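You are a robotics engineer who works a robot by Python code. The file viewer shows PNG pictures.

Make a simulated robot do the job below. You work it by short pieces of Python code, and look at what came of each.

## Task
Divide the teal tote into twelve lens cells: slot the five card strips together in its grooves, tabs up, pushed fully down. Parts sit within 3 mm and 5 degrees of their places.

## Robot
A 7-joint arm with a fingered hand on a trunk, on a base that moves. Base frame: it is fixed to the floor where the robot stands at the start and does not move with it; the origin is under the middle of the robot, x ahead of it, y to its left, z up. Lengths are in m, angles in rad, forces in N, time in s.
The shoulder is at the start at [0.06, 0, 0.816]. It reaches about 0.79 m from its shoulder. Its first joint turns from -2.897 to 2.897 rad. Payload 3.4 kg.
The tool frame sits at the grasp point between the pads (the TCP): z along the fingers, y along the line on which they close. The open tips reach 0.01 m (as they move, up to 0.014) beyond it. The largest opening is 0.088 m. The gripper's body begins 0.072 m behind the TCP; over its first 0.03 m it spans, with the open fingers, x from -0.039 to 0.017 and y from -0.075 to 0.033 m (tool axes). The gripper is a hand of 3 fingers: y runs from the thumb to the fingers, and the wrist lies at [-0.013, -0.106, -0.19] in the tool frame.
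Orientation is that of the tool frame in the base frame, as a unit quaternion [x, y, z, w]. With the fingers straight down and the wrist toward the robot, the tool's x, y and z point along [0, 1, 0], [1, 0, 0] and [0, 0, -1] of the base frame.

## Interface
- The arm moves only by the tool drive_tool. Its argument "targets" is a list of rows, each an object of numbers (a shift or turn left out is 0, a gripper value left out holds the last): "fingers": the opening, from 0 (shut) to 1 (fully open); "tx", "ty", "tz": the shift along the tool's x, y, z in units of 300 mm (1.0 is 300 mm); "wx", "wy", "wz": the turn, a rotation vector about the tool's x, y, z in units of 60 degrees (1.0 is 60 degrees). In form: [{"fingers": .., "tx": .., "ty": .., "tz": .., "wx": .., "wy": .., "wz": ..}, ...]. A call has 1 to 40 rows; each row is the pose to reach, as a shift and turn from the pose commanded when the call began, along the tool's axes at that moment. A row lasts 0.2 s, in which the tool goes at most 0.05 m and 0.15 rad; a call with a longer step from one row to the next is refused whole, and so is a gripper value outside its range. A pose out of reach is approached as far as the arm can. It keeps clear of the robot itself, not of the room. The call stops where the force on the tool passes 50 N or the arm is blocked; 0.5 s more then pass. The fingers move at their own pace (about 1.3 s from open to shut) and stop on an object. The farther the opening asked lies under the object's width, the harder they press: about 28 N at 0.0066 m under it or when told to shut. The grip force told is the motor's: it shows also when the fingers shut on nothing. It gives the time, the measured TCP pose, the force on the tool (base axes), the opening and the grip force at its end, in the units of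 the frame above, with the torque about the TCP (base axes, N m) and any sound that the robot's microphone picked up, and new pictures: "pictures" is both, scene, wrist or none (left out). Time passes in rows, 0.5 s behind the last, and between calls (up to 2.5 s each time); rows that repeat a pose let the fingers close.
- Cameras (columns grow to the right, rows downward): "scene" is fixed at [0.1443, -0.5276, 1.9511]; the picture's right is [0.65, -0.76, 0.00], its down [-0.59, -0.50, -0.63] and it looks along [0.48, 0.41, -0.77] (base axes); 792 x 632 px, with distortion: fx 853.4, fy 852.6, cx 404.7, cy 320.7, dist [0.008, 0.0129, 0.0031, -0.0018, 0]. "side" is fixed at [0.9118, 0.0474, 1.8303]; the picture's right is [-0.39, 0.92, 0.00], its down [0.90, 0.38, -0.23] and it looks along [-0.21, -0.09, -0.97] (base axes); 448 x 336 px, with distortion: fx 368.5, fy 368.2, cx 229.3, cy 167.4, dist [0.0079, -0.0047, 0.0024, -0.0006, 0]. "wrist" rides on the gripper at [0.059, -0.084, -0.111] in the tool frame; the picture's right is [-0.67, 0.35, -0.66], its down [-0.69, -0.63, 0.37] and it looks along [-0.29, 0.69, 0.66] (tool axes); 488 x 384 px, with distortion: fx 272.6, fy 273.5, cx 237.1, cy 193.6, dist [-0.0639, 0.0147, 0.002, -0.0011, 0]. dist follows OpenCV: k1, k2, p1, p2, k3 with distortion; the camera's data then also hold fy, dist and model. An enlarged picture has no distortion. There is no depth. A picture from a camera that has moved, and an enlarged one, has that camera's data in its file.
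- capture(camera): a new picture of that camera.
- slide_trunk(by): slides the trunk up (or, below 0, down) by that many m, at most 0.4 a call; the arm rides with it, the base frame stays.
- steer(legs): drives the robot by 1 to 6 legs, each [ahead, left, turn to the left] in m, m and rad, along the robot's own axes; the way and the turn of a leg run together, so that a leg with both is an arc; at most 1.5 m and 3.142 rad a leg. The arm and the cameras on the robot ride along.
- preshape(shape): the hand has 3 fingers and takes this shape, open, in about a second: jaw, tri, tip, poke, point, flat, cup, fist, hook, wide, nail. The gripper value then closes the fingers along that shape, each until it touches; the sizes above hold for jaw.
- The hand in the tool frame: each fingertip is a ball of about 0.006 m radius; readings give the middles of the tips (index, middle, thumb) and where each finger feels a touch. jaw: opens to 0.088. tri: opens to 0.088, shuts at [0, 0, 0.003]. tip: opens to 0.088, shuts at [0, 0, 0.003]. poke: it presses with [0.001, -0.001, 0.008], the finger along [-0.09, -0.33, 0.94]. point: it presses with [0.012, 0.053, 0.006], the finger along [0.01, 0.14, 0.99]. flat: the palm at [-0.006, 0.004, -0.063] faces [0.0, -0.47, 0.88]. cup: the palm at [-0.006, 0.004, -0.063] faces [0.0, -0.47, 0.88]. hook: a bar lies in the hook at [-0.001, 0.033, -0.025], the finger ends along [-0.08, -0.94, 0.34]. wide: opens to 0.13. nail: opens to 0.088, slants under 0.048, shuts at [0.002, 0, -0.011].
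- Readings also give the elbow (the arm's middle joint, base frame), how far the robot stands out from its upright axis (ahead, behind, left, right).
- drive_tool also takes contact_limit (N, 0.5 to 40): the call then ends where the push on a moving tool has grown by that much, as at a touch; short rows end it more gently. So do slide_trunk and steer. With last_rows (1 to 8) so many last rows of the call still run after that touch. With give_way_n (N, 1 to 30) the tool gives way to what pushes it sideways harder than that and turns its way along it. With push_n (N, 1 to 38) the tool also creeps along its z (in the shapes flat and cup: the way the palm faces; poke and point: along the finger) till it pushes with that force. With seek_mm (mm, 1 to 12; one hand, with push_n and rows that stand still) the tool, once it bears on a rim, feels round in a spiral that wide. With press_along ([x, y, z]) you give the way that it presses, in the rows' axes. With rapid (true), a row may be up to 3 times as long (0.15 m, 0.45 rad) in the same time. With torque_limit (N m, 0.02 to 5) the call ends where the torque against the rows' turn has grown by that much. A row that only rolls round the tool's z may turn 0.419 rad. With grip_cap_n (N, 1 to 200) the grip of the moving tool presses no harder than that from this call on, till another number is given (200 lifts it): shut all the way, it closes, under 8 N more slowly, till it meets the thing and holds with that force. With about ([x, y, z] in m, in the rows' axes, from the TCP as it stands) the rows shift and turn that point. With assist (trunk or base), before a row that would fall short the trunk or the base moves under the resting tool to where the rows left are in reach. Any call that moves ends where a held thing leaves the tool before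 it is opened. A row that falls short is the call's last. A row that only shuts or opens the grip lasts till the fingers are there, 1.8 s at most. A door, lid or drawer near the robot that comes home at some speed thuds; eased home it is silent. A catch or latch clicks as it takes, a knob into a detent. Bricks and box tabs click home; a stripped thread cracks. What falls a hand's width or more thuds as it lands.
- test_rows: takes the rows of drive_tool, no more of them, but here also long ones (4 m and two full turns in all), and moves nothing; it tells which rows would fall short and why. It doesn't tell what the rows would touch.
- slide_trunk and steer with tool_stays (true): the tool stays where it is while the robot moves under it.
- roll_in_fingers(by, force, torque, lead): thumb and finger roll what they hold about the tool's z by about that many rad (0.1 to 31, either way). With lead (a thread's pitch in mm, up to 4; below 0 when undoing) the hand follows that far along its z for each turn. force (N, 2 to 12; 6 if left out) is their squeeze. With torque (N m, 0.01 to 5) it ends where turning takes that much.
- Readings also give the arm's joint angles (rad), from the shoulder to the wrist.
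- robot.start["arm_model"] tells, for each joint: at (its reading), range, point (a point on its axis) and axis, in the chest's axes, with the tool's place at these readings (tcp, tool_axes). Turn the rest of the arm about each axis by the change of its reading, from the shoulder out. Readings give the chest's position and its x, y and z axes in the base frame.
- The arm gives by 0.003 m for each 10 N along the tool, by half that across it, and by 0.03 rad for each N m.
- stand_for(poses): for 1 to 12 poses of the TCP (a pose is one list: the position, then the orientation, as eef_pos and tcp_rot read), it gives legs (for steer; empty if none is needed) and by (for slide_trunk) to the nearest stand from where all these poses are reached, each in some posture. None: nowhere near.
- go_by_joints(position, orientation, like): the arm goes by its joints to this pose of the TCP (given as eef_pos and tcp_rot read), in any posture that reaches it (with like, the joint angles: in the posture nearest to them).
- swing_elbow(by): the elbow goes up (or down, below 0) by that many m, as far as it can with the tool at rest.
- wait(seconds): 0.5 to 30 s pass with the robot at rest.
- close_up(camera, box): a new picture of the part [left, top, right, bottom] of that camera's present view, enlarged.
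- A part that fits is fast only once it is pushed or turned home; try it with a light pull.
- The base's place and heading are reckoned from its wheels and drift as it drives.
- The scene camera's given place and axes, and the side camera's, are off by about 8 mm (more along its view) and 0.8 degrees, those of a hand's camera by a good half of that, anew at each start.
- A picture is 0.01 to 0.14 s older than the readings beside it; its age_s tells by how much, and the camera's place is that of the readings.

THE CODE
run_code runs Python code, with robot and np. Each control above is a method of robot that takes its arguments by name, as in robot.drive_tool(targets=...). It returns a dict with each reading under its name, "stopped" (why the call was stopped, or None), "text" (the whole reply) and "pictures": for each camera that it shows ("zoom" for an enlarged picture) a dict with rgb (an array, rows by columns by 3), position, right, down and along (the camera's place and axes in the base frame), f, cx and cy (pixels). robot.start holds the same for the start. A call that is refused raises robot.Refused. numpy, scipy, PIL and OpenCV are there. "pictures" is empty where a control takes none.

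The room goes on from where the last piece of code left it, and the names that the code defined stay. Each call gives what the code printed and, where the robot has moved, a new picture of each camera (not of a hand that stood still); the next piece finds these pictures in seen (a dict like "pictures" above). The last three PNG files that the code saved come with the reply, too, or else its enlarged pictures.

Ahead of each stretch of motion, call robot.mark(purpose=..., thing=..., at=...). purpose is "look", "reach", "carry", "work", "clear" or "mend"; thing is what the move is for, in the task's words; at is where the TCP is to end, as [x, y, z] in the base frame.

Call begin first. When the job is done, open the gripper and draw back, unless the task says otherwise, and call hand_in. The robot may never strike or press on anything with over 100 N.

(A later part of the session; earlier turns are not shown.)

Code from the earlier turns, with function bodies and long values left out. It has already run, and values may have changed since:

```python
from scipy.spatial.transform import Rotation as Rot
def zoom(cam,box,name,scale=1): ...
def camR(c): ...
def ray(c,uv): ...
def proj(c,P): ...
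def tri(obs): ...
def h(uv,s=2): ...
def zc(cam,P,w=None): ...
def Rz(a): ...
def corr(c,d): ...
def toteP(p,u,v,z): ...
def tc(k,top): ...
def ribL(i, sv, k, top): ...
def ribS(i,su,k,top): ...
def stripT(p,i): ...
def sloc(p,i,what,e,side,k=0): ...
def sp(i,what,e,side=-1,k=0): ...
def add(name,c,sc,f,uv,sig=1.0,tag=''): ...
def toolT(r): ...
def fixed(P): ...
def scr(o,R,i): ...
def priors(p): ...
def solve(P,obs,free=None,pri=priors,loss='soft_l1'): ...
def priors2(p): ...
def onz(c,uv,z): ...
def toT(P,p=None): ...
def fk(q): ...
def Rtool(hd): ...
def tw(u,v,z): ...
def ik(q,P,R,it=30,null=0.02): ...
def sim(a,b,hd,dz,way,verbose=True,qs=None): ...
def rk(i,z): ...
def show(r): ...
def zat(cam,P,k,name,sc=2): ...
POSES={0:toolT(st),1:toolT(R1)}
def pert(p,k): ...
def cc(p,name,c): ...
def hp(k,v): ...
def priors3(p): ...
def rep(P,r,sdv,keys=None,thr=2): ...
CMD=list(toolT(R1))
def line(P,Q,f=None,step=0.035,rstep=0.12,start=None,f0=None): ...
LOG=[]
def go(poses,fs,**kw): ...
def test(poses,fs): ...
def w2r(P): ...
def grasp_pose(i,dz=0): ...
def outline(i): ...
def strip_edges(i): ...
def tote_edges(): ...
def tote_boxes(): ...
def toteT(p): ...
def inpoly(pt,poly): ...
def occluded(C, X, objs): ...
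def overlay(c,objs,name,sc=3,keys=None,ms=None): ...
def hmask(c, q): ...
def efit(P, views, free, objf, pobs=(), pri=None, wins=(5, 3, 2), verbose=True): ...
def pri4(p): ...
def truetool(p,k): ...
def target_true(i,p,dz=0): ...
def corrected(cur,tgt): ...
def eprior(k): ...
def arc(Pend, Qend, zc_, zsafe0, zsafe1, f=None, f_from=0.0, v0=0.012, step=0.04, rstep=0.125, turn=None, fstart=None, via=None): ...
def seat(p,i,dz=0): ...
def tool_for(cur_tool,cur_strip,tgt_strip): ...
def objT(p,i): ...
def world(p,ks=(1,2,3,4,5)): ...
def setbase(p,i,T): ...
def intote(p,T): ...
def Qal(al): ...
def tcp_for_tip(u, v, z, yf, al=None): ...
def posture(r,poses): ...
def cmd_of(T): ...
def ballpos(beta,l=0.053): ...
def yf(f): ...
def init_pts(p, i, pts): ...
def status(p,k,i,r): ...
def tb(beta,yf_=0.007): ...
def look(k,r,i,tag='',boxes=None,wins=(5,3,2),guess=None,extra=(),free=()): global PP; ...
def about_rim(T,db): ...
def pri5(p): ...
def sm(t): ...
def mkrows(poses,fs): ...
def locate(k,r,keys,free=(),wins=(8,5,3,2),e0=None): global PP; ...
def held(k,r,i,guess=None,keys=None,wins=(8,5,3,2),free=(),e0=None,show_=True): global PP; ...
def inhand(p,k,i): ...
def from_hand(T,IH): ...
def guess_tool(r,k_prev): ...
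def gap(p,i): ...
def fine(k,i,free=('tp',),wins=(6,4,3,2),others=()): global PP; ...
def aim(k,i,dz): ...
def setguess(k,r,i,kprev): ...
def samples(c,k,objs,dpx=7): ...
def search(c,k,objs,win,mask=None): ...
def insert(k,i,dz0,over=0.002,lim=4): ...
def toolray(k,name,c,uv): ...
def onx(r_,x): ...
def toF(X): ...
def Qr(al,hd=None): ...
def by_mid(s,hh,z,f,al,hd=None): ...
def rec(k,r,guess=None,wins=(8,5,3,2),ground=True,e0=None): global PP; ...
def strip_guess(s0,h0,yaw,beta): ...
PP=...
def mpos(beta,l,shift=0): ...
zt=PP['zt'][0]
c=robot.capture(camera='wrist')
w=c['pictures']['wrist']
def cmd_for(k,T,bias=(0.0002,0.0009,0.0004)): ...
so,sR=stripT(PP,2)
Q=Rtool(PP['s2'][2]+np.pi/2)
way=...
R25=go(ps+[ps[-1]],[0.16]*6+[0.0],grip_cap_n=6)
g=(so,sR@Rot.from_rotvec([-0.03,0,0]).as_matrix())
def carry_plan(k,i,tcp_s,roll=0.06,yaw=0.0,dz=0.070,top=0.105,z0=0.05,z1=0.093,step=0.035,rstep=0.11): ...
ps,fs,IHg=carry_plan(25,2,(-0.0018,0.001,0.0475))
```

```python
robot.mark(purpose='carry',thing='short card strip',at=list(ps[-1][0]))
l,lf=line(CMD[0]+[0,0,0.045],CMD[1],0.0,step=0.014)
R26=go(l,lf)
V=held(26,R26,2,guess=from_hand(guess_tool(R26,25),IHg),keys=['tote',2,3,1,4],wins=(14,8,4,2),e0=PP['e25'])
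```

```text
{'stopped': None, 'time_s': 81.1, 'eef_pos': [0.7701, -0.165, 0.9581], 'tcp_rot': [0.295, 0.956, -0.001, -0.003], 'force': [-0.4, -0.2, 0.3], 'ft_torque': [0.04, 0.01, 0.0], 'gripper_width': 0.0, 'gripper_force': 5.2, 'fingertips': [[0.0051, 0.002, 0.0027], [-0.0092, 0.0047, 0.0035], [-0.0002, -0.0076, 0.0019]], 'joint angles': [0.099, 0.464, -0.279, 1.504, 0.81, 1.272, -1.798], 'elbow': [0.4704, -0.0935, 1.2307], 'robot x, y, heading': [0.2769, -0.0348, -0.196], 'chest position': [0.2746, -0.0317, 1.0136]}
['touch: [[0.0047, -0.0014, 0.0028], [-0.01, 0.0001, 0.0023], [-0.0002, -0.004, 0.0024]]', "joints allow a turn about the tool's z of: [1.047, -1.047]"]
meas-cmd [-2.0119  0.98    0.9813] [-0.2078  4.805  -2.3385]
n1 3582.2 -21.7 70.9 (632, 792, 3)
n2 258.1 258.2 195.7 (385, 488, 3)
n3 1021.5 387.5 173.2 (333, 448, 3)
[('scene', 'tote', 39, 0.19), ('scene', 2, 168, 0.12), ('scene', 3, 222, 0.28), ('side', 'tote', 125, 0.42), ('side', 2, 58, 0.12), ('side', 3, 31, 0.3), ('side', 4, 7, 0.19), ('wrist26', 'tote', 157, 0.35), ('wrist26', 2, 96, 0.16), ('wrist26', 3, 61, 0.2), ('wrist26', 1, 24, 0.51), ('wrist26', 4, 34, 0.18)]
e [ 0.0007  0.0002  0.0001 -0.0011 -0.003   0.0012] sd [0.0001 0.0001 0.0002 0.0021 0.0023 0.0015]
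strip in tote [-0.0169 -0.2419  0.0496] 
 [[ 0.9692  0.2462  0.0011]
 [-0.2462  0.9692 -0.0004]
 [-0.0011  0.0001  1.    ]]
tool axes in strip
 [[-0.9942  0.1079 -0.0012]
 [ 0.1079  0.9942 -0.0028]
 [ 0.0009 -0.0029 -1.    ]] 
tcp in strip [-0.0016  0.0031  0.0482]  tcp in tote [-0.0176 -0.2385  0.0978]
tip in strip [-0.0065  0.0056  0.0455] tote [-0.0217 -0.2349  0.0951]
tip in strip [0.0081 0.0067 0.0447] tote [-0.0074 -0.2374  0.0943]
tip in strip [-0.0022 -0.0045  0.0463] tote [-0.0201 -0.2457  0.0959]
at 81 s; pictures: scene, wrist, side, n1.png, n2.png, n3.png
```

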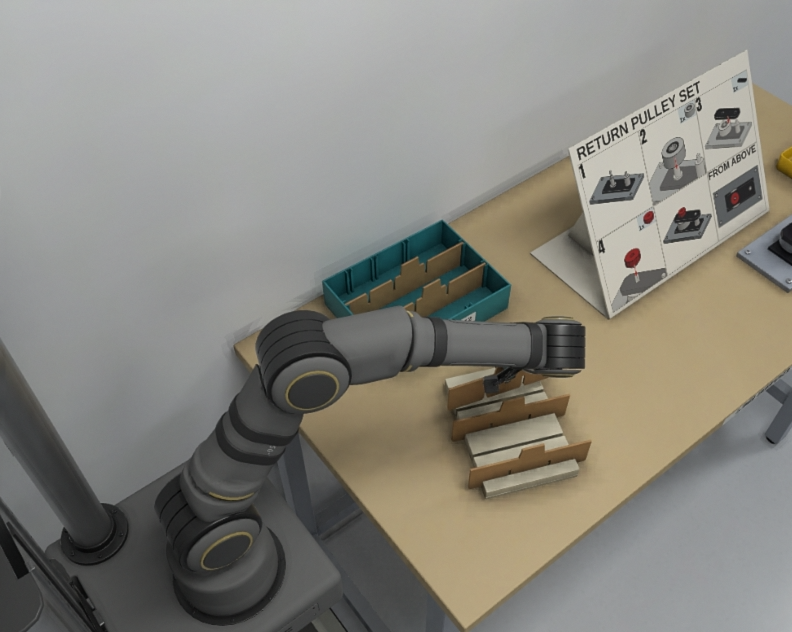

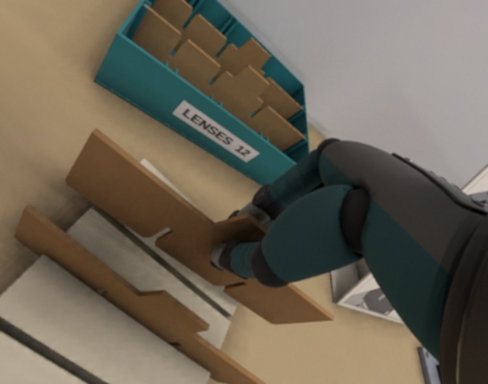

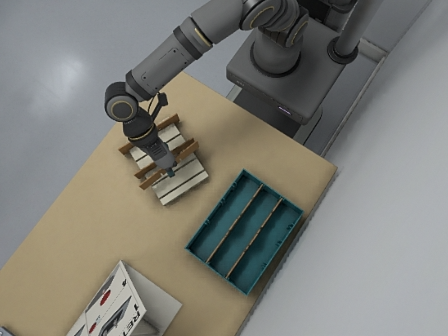

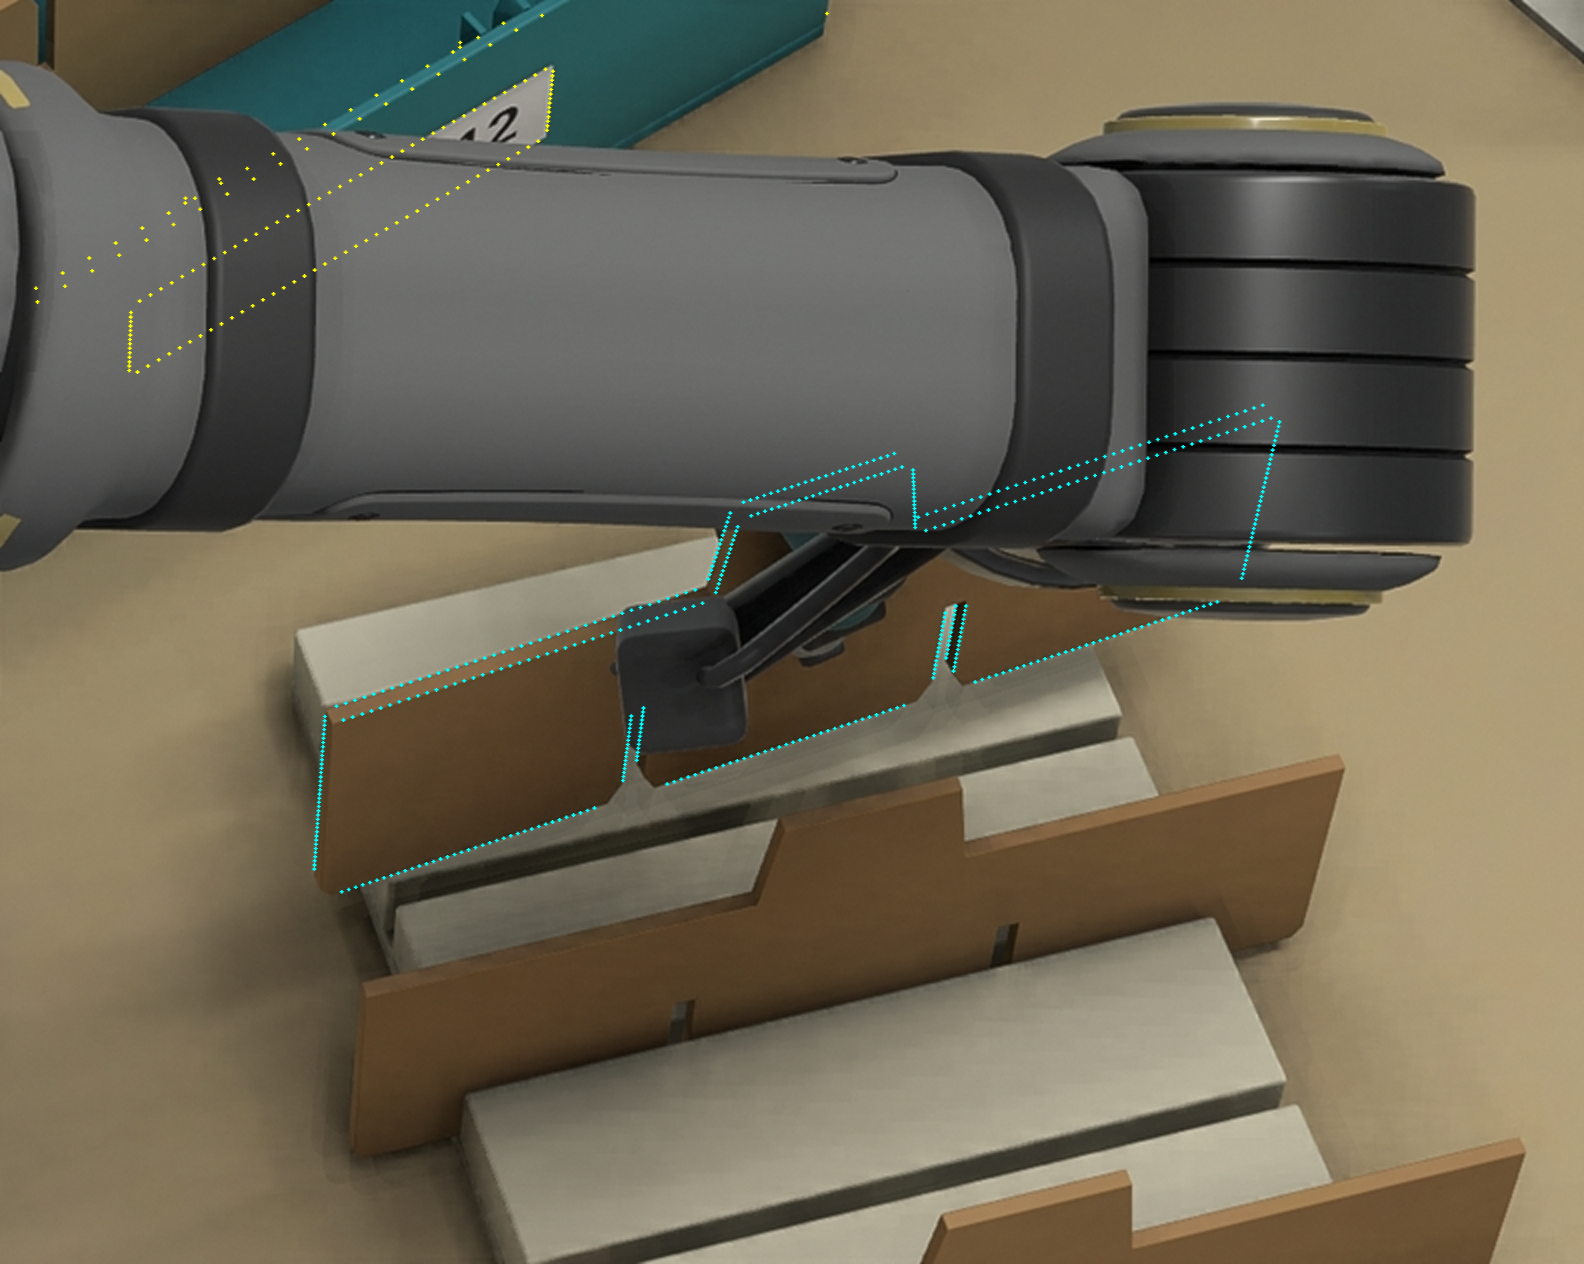

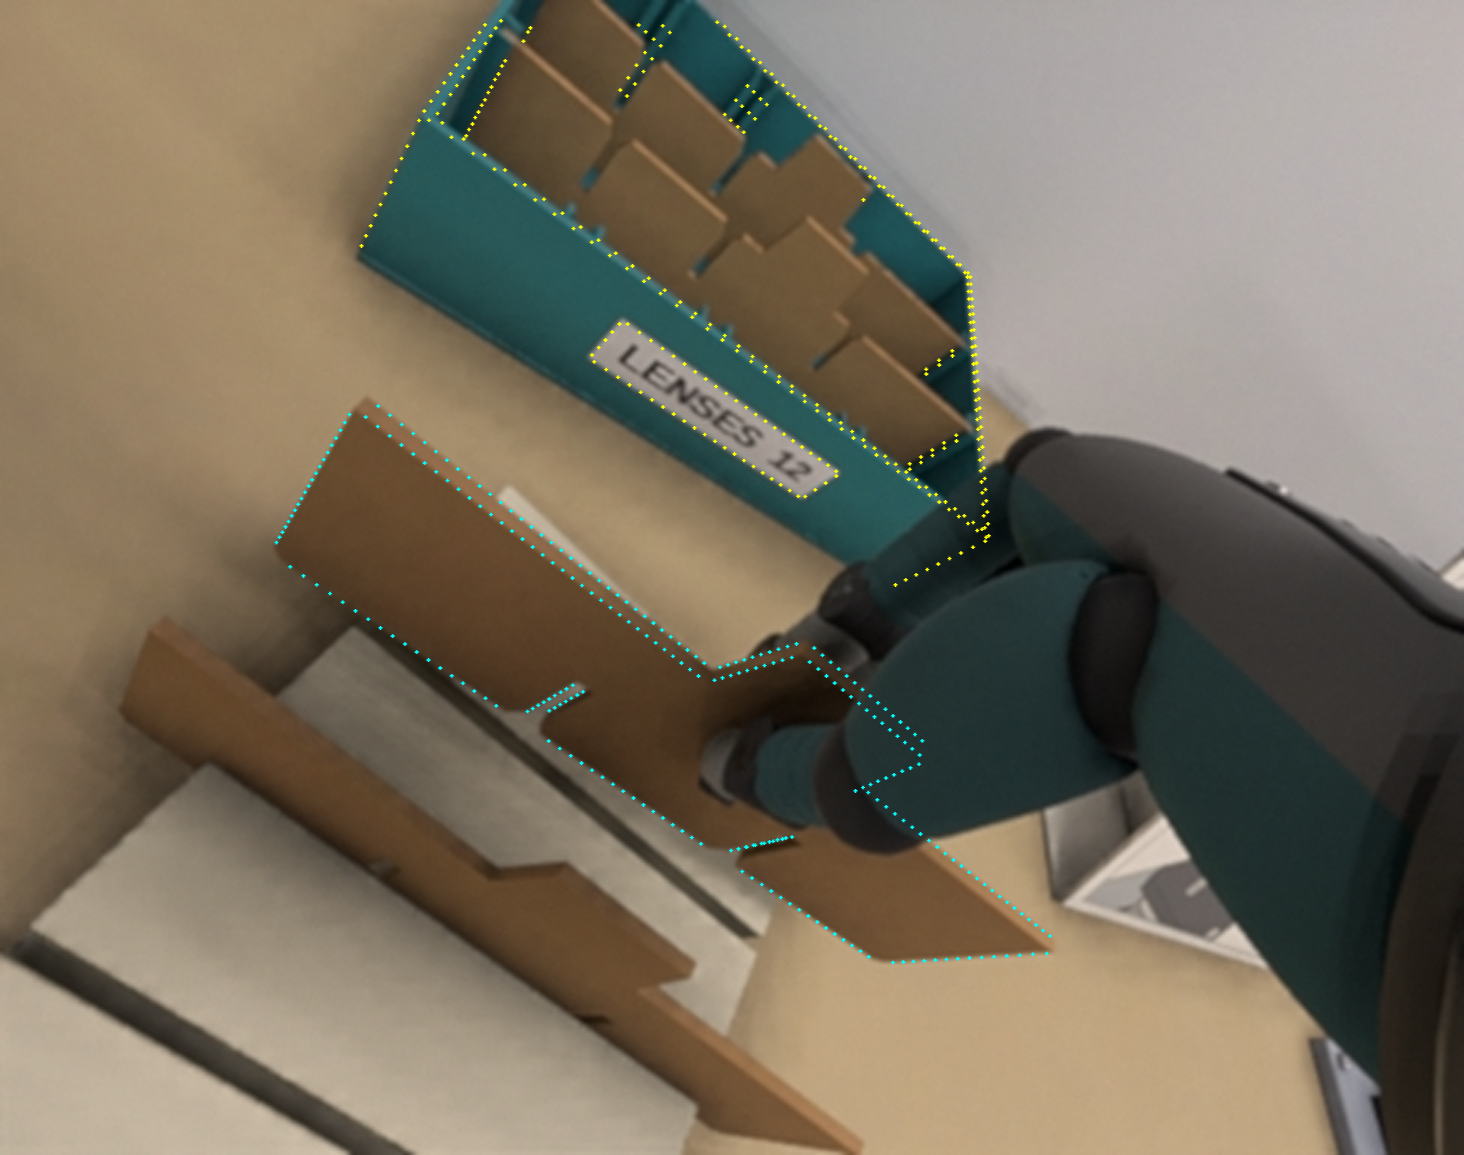

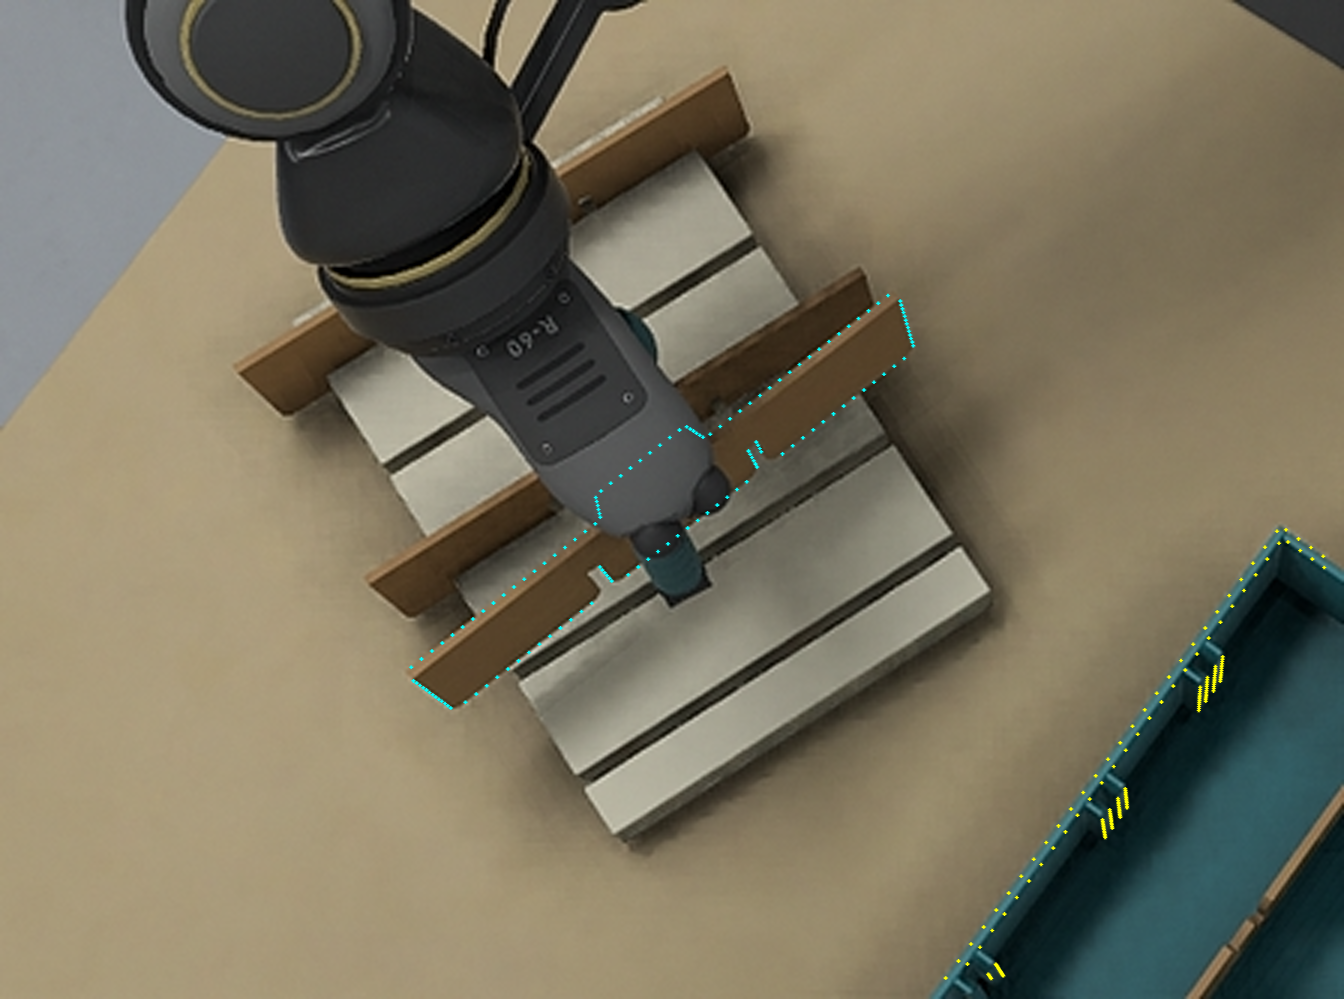

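```python
ps,fs,IHg=carry_plan(26,2,(-0.0016,0.0031,0.0482),roll=-0.003,yaw=-0.108,dz=0.063,z0=0.058,z1=0.092)
R27=go(ps,fs)
setguess(27,R27,2,26)
V=fine(27,2,wins=(10,6,4,2),others=(1,4),free=('tp','f1','f4'))
gap(PP,1); gap(PP,4)
```

```text
[-0.101 -0.221  0.059] [ 0.072 -0.264  0.058]
[-0.098 -0.211  0.072] [ 0.072 -0.261  0.072]
[-0.092 -0.185  0.086] [ 0.074 -0.252  0.085]
[-0.083 -0.156  0.094] [ 0.074 -0.241  0.094]
[-0.073 -0.128  0.099] [ 0.073 -0.229  0.099]
[-0.063 -0.101  0.103] [ 0.072 -0.217  0.103]
[-0.052 -0.074  0.105] [ 0.07  -0.204  0.104]
[-0.04  -0.048  0.105] [ 0.067 -0.191  0.105]
[-0.027 -0.023  0.105] [ 0.063 -0.176  0.105]
[-0.014  0.002  0.104] [ 0.059 -0.161  0.104]
[-0.001  0.025  0.103] [ 0.054 -0.144  0.103]
[0.013 0.048 0.101] [ 0.05  -0.127  0.101]
[0.027 0.069 0.098] [ 0.045 -0.108  0.098]
[0.04  0.087 0.091] [ 0.04  -0.091  0.091]
[0.04  0.087 0.076] [ 0.04  -0.091  0.076]
[0.04  0.087 0.066] [ 0.04  -0.091  0.066]
[[-0.9942  0.1078 -0.0003]
 [ 0.1078  0.9942 -0.003 ]
 [ 0.     -0.003  -1.    ]]
{'stopped': None, 'time_s': 84.8, 'eef_pos': [0.8868, 0.0518, 0.9744], 'tcp_rot': [0.82, 0.572, -0.003, -0.004], 'force': [0.1, -0.6, -0.6], 'ft_torque': [0.0, 0.01, -0.01], 'gripper_width': 0.0, 'gripper_force': 6.1, 'fingertips': [[0.0051, 0.002, 0.0027], [-0.0092, 0.0047, 0.0035], [-0.0002, -0.0076, 0.0019]], 'joint angles': [-0.89, 0.592, -0.639, 1.346, 0.003, 0.75, 0.59], 'elbow': [0.4761, 0.048, 1.2119], 'robot x, y, heading': [0.2769, -0.0348, -0.196], 'chest position': [0.2747, -0.0311, 1.0131]}
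['touch: [[0.004, -0.0006, 0.0024], [-0.0095, 0.0012, 0.0035], [-0.0004, -0.0039, 0.0021]]', "joints allow a turn about the tool's z of: [0.873, -1.745]"]
meas-cmd [ 0.855  -0.7643  0.0515] [ 2.0796  6.6887 -4.0565]
[('side', 'tote', 211, 0.3), ('side', 2, 51, 0.09), ('side', 1, 47, 0.1), ('scene', 'tote', 367, 0.38), ('scene', 2, 223, 0.22), ('scene', 1, 118, 0.15), ('scene', 4, 64, 0.29), ('wrist27', 'tote', 136, 0.33), ('wrist27', 2, 149, 0.2), ('wrist27', 1, 26, 0.52), ('side', 'tote', 155, 0.42), ('side', 2, 64, 0.09), ('side', 4, 13, 0.5), ('scene', 'tote', 412, 0.21), ('scene', 2, 230, 0.12), ('scene', 1, 53, 0.27), ('scene', 4, 134, 0.18), ('wrist27', 'tote', 83, 0.82), ('wrist27', 2, 70, 0.16), ('wrist27', 4, 68, 0.22), ('side', 'tote', 331, 0.34), ('side', 2, 15, 0.15), ('side', 1, 21, 0.26), ('side', 4, 7, 0.4), ('scene', 'tote', 613, 0.21), ('scene', 2, 173, 0.14), ('scene', 1, 124, 0.13), ('scene', 4, 161, 0.14), ('wrist27', 'tote', 125, 0.44), ('wrist27', 2, 96, 0.24), ('wrist27', 1, 30, 0.14), ('wrist27', 4, 17, 0.23)]
tp [ 0.844   0.0629 -0.2406] e [-0.0002  0.0001  0.001  -0.0016 -0.0024  0.0032] sd [0.0001 0.0001 0.0001 0.0009 0.0011 0.0005]
ends vs seat (mm; along, across, up): [array([ 0.6, -4.2, 67.2]), array([ 0.4,  2. , 61.3])] rot (mrad) [-32.8  32.7  35.7]
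tcp in strip [-0.0013  0.0028  0.0478] 
 [[-0.989   0.1438  0.0333]
 [ 0.1447  0.9892  0.025 ]
 [-0.0293  0.0295 -0.9991]]
ends vs seat (mm; along, across, up): [array([-0.1,  0.6, -0. ]), array([-0.1,  0.6, -0. ])] rot (mrad) [1.5 0.1 0.1]
ends vs seat (mm; along, across, up): [array([-0.1, -0.7,  1.1]), array([-0.1,  0.3, -0.4])] rot (mrad) [-4.7  6.5  4.3]
at 85 s; pictures: scene, wrist, side, fine_side.png, fine_scene.png, fine_wrist.png
```

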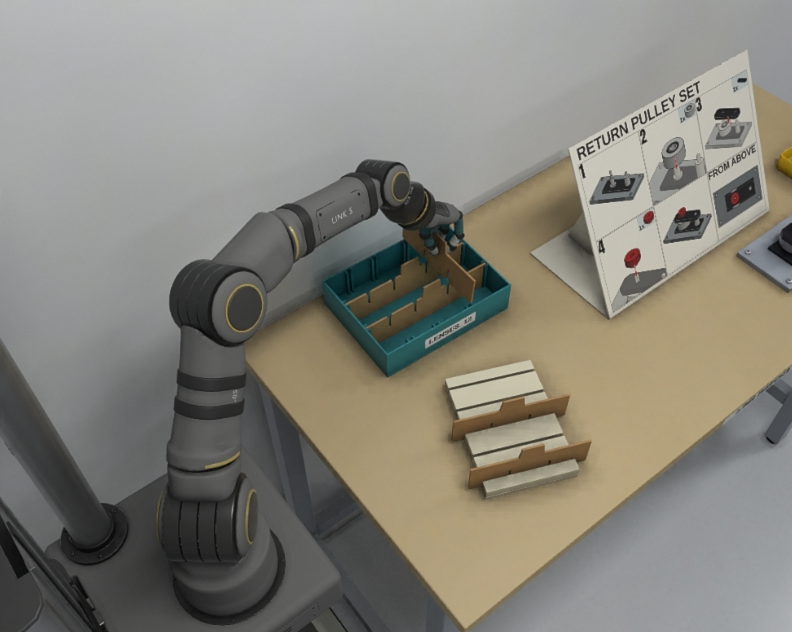

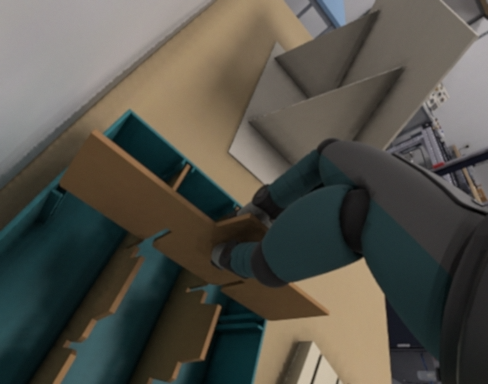

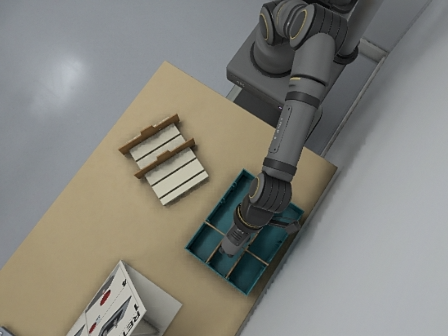

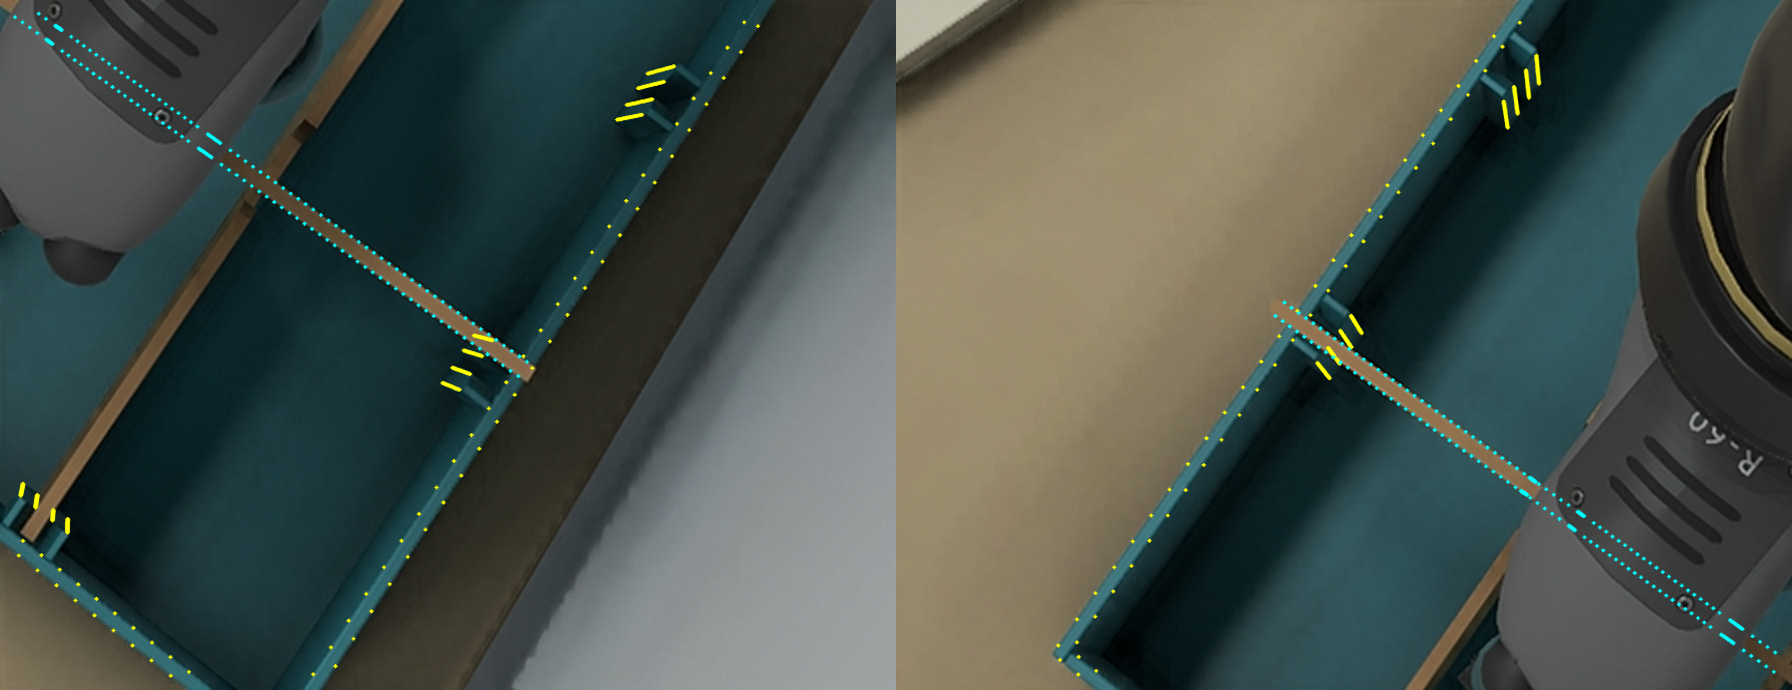

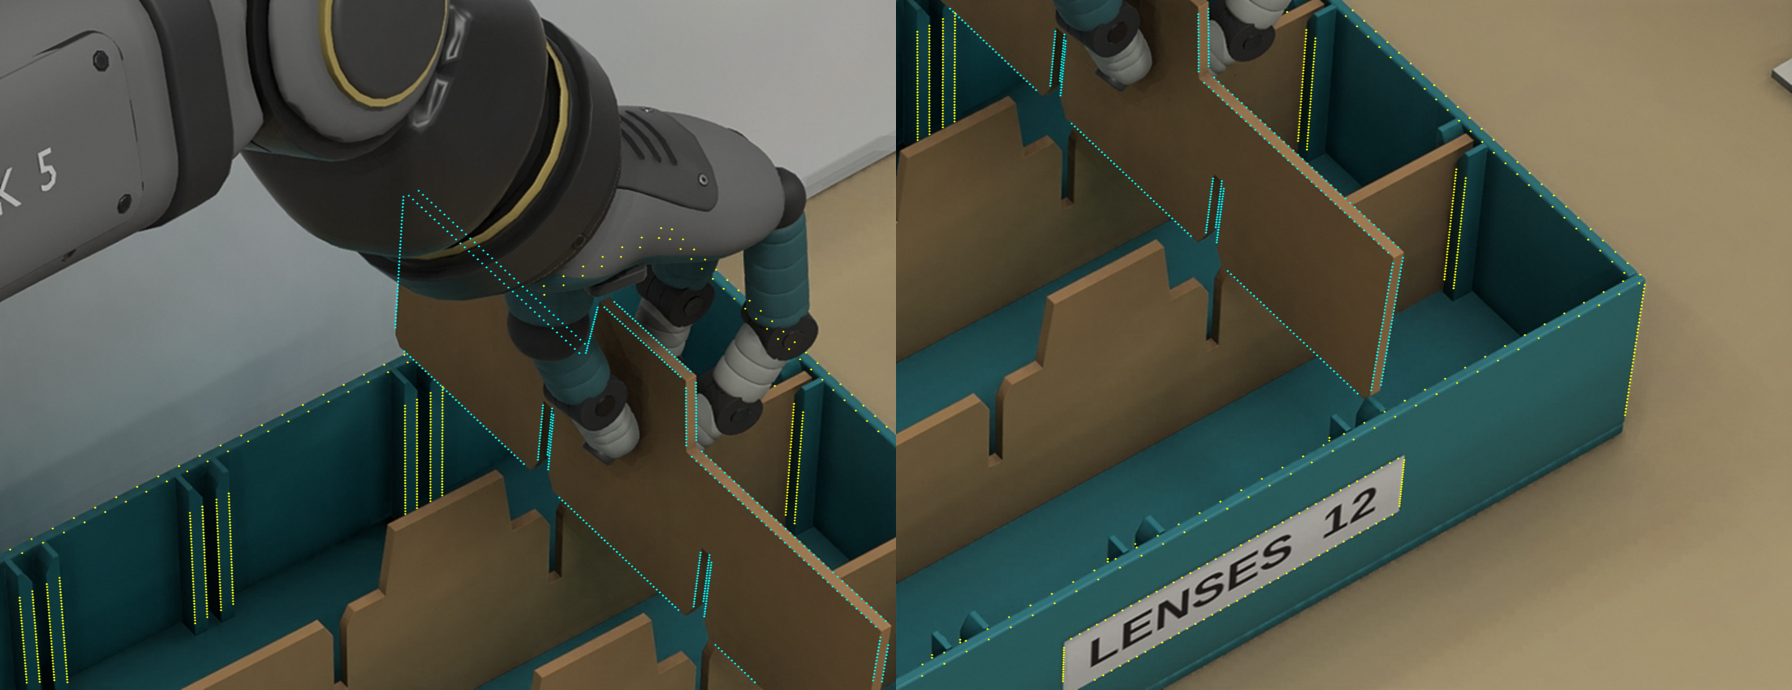

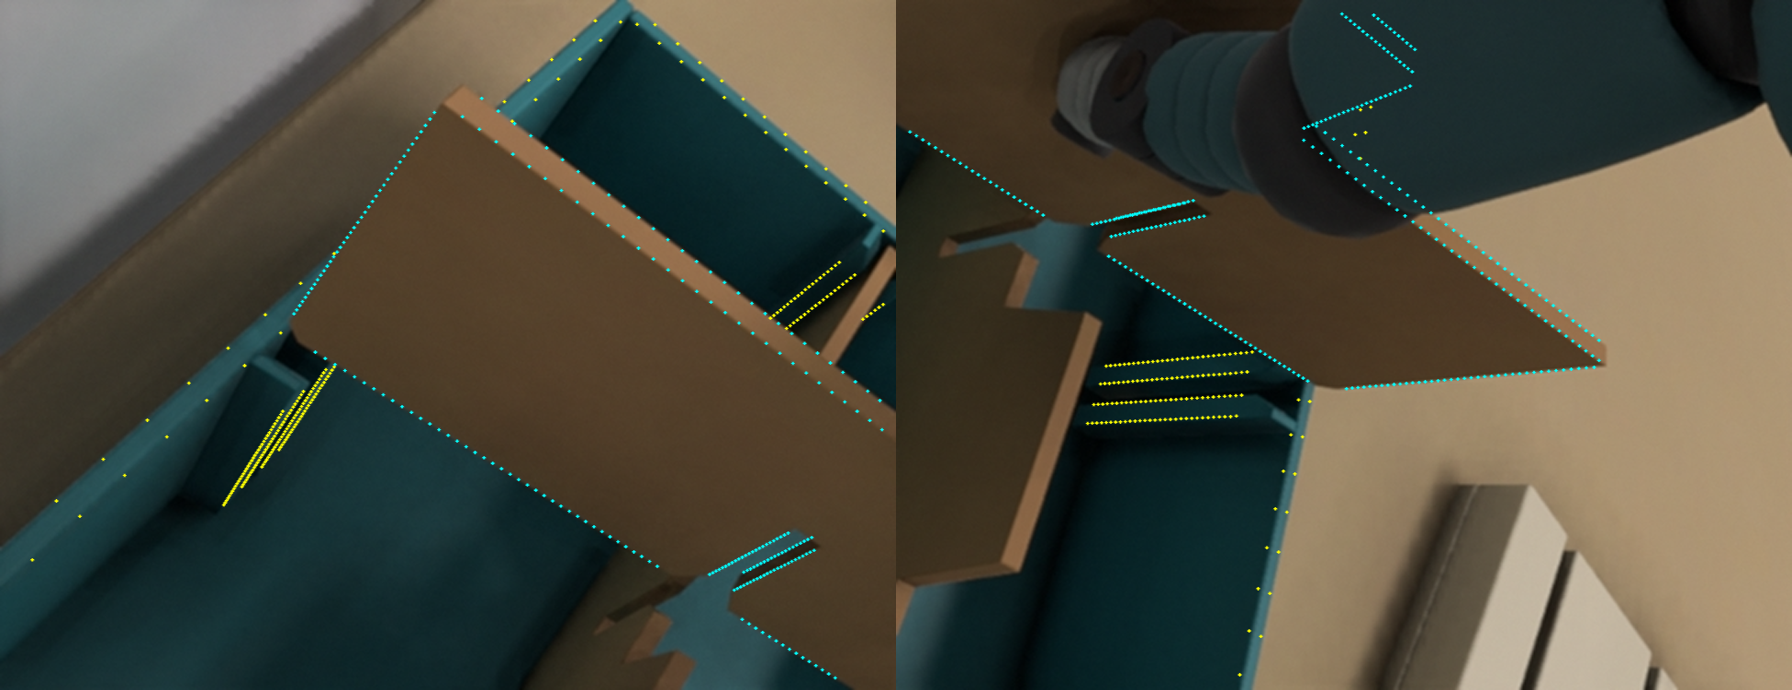

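```python
P,Q=aim(27,2,0.0585)
ps,fs=line(P,Q,0.0,step=0.004,rstep=0.025)
robot.mark(purpose='carry',thing='short card strip',at=list(P))
print(len(ps))
R28=go(ps,fs)
setguess(28,R28,2,27)
V=fine(28,2,wins=(8,5,3,2),others=(1,4))
```

```text
3
{'stopped': None, 'time_s': 85.9, 'eef_pos': [0.8872, 0.0545, 0.9694], 'tcp_rot': [0.829, 0.558, -0.004, 0.021], 'force': [-0.1, -0.5, 0.2], 'ft_torque': [-0.01, -0.02, 0.0], 'gripper_width': 0.0, 'gripper_force': 5.6, 'fingertips': [[0.0049, 0.0026, 0.0036], [-0.0092, 0.0047, 0.0035], [-0.0002, -0.0076, 0.0019]], 'joint angles': [-0.955, 0.62, -0.691, 1.361, -0.051, 0.733, 0.679], 'elbow': [0.4733, 0.0575, 1.2105], 'robot x, y, heading': [0.2769, -0.0348, -0.196], 'chest position': [0.2747, -0.031, 1.0131]}
['touch: [[0.005, -0.0013, 0.0028], [-0.0096, 0.0017, 0.003], [0.0009, -0.0036, 0.0017]]', "joints allow a turn about the tool's z of: [0.873, -1.745]"]
meas-cmd [ 1.2308 -0.007   0.7275] [-0.4419  3.6804 -1.6298]
[('side', 'tote', 182, 0.31), ('side', 2, 62, 0.14), ('side', 1, 41, 0.11), ('scene', 'tote', 367, 0.46), ('scene', 2, 208, 0.16), ('scene', 1, 126, 0.13), ('scene', 4, 67, 0.24), ('wrist28', 'tote', 140, 0.53), ('wrist28', 2, 135, 0.19), ('wrist28', 1, 24, 0.65), ('side', 'tote', 155, 0.37), ('side', 2, 59, 0.17), ('side', 4, 43, 0.77), ('scene', 'tote', 411, 0.27), ('scene', 2, 206, 0.11), ('scene', 1, 60, 0.21), ('scene', 4, 140, 0.25), ('wrist28', 'tote', 63, 0.85), ('wrist28', 2, 72, 0.14), ('wrist28', 4, 75, 0.26), ('side', 'tote', 345, 0.34), ('side', 2, 42, 0.15), ('side', 1, 24, 0.26), ('side', 4, 9, 0.35), ('scene', 'tote', 615, 0.22), ('scene', 2, 167, 0.13), ('scene', 1, 125, 0.13), ('scene', 4, 154, 0.14), ('wrist28', 'tote', 111, 0.53), ('wrist28', 2, 95, 0.22), ('wrist28', 1, 28, 0.24), ('wrist28', 4,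 23, 0.44)]
tp [ 0.844   0.0629 -0.2405] e [-0.0009  0.0009  0.0008 -0.0051  0.0006  0.0034] sd [0.0001 0.     0.0001 0.0009 0.0013 0.0004]
ends vs seat (mm; along, across, up): [array([-1. ,  2.1, 57.7]), array([-1.1, -0.8, 57.8])] rot (mrad) [  2.2  -0.5 -16.1]
tcp in strip [-0.0017  0.0016  0.049 ] 
 [[-0.9914  0.1249  0.0382]
 [ 0.1259  0.9917  0.0249]
 [-0.0348  0.0295 -0.999 ]]
at 86 s; pictures: scene, wrist, side, fine_side.png, fine_scene.png, fine_wrist.png
```

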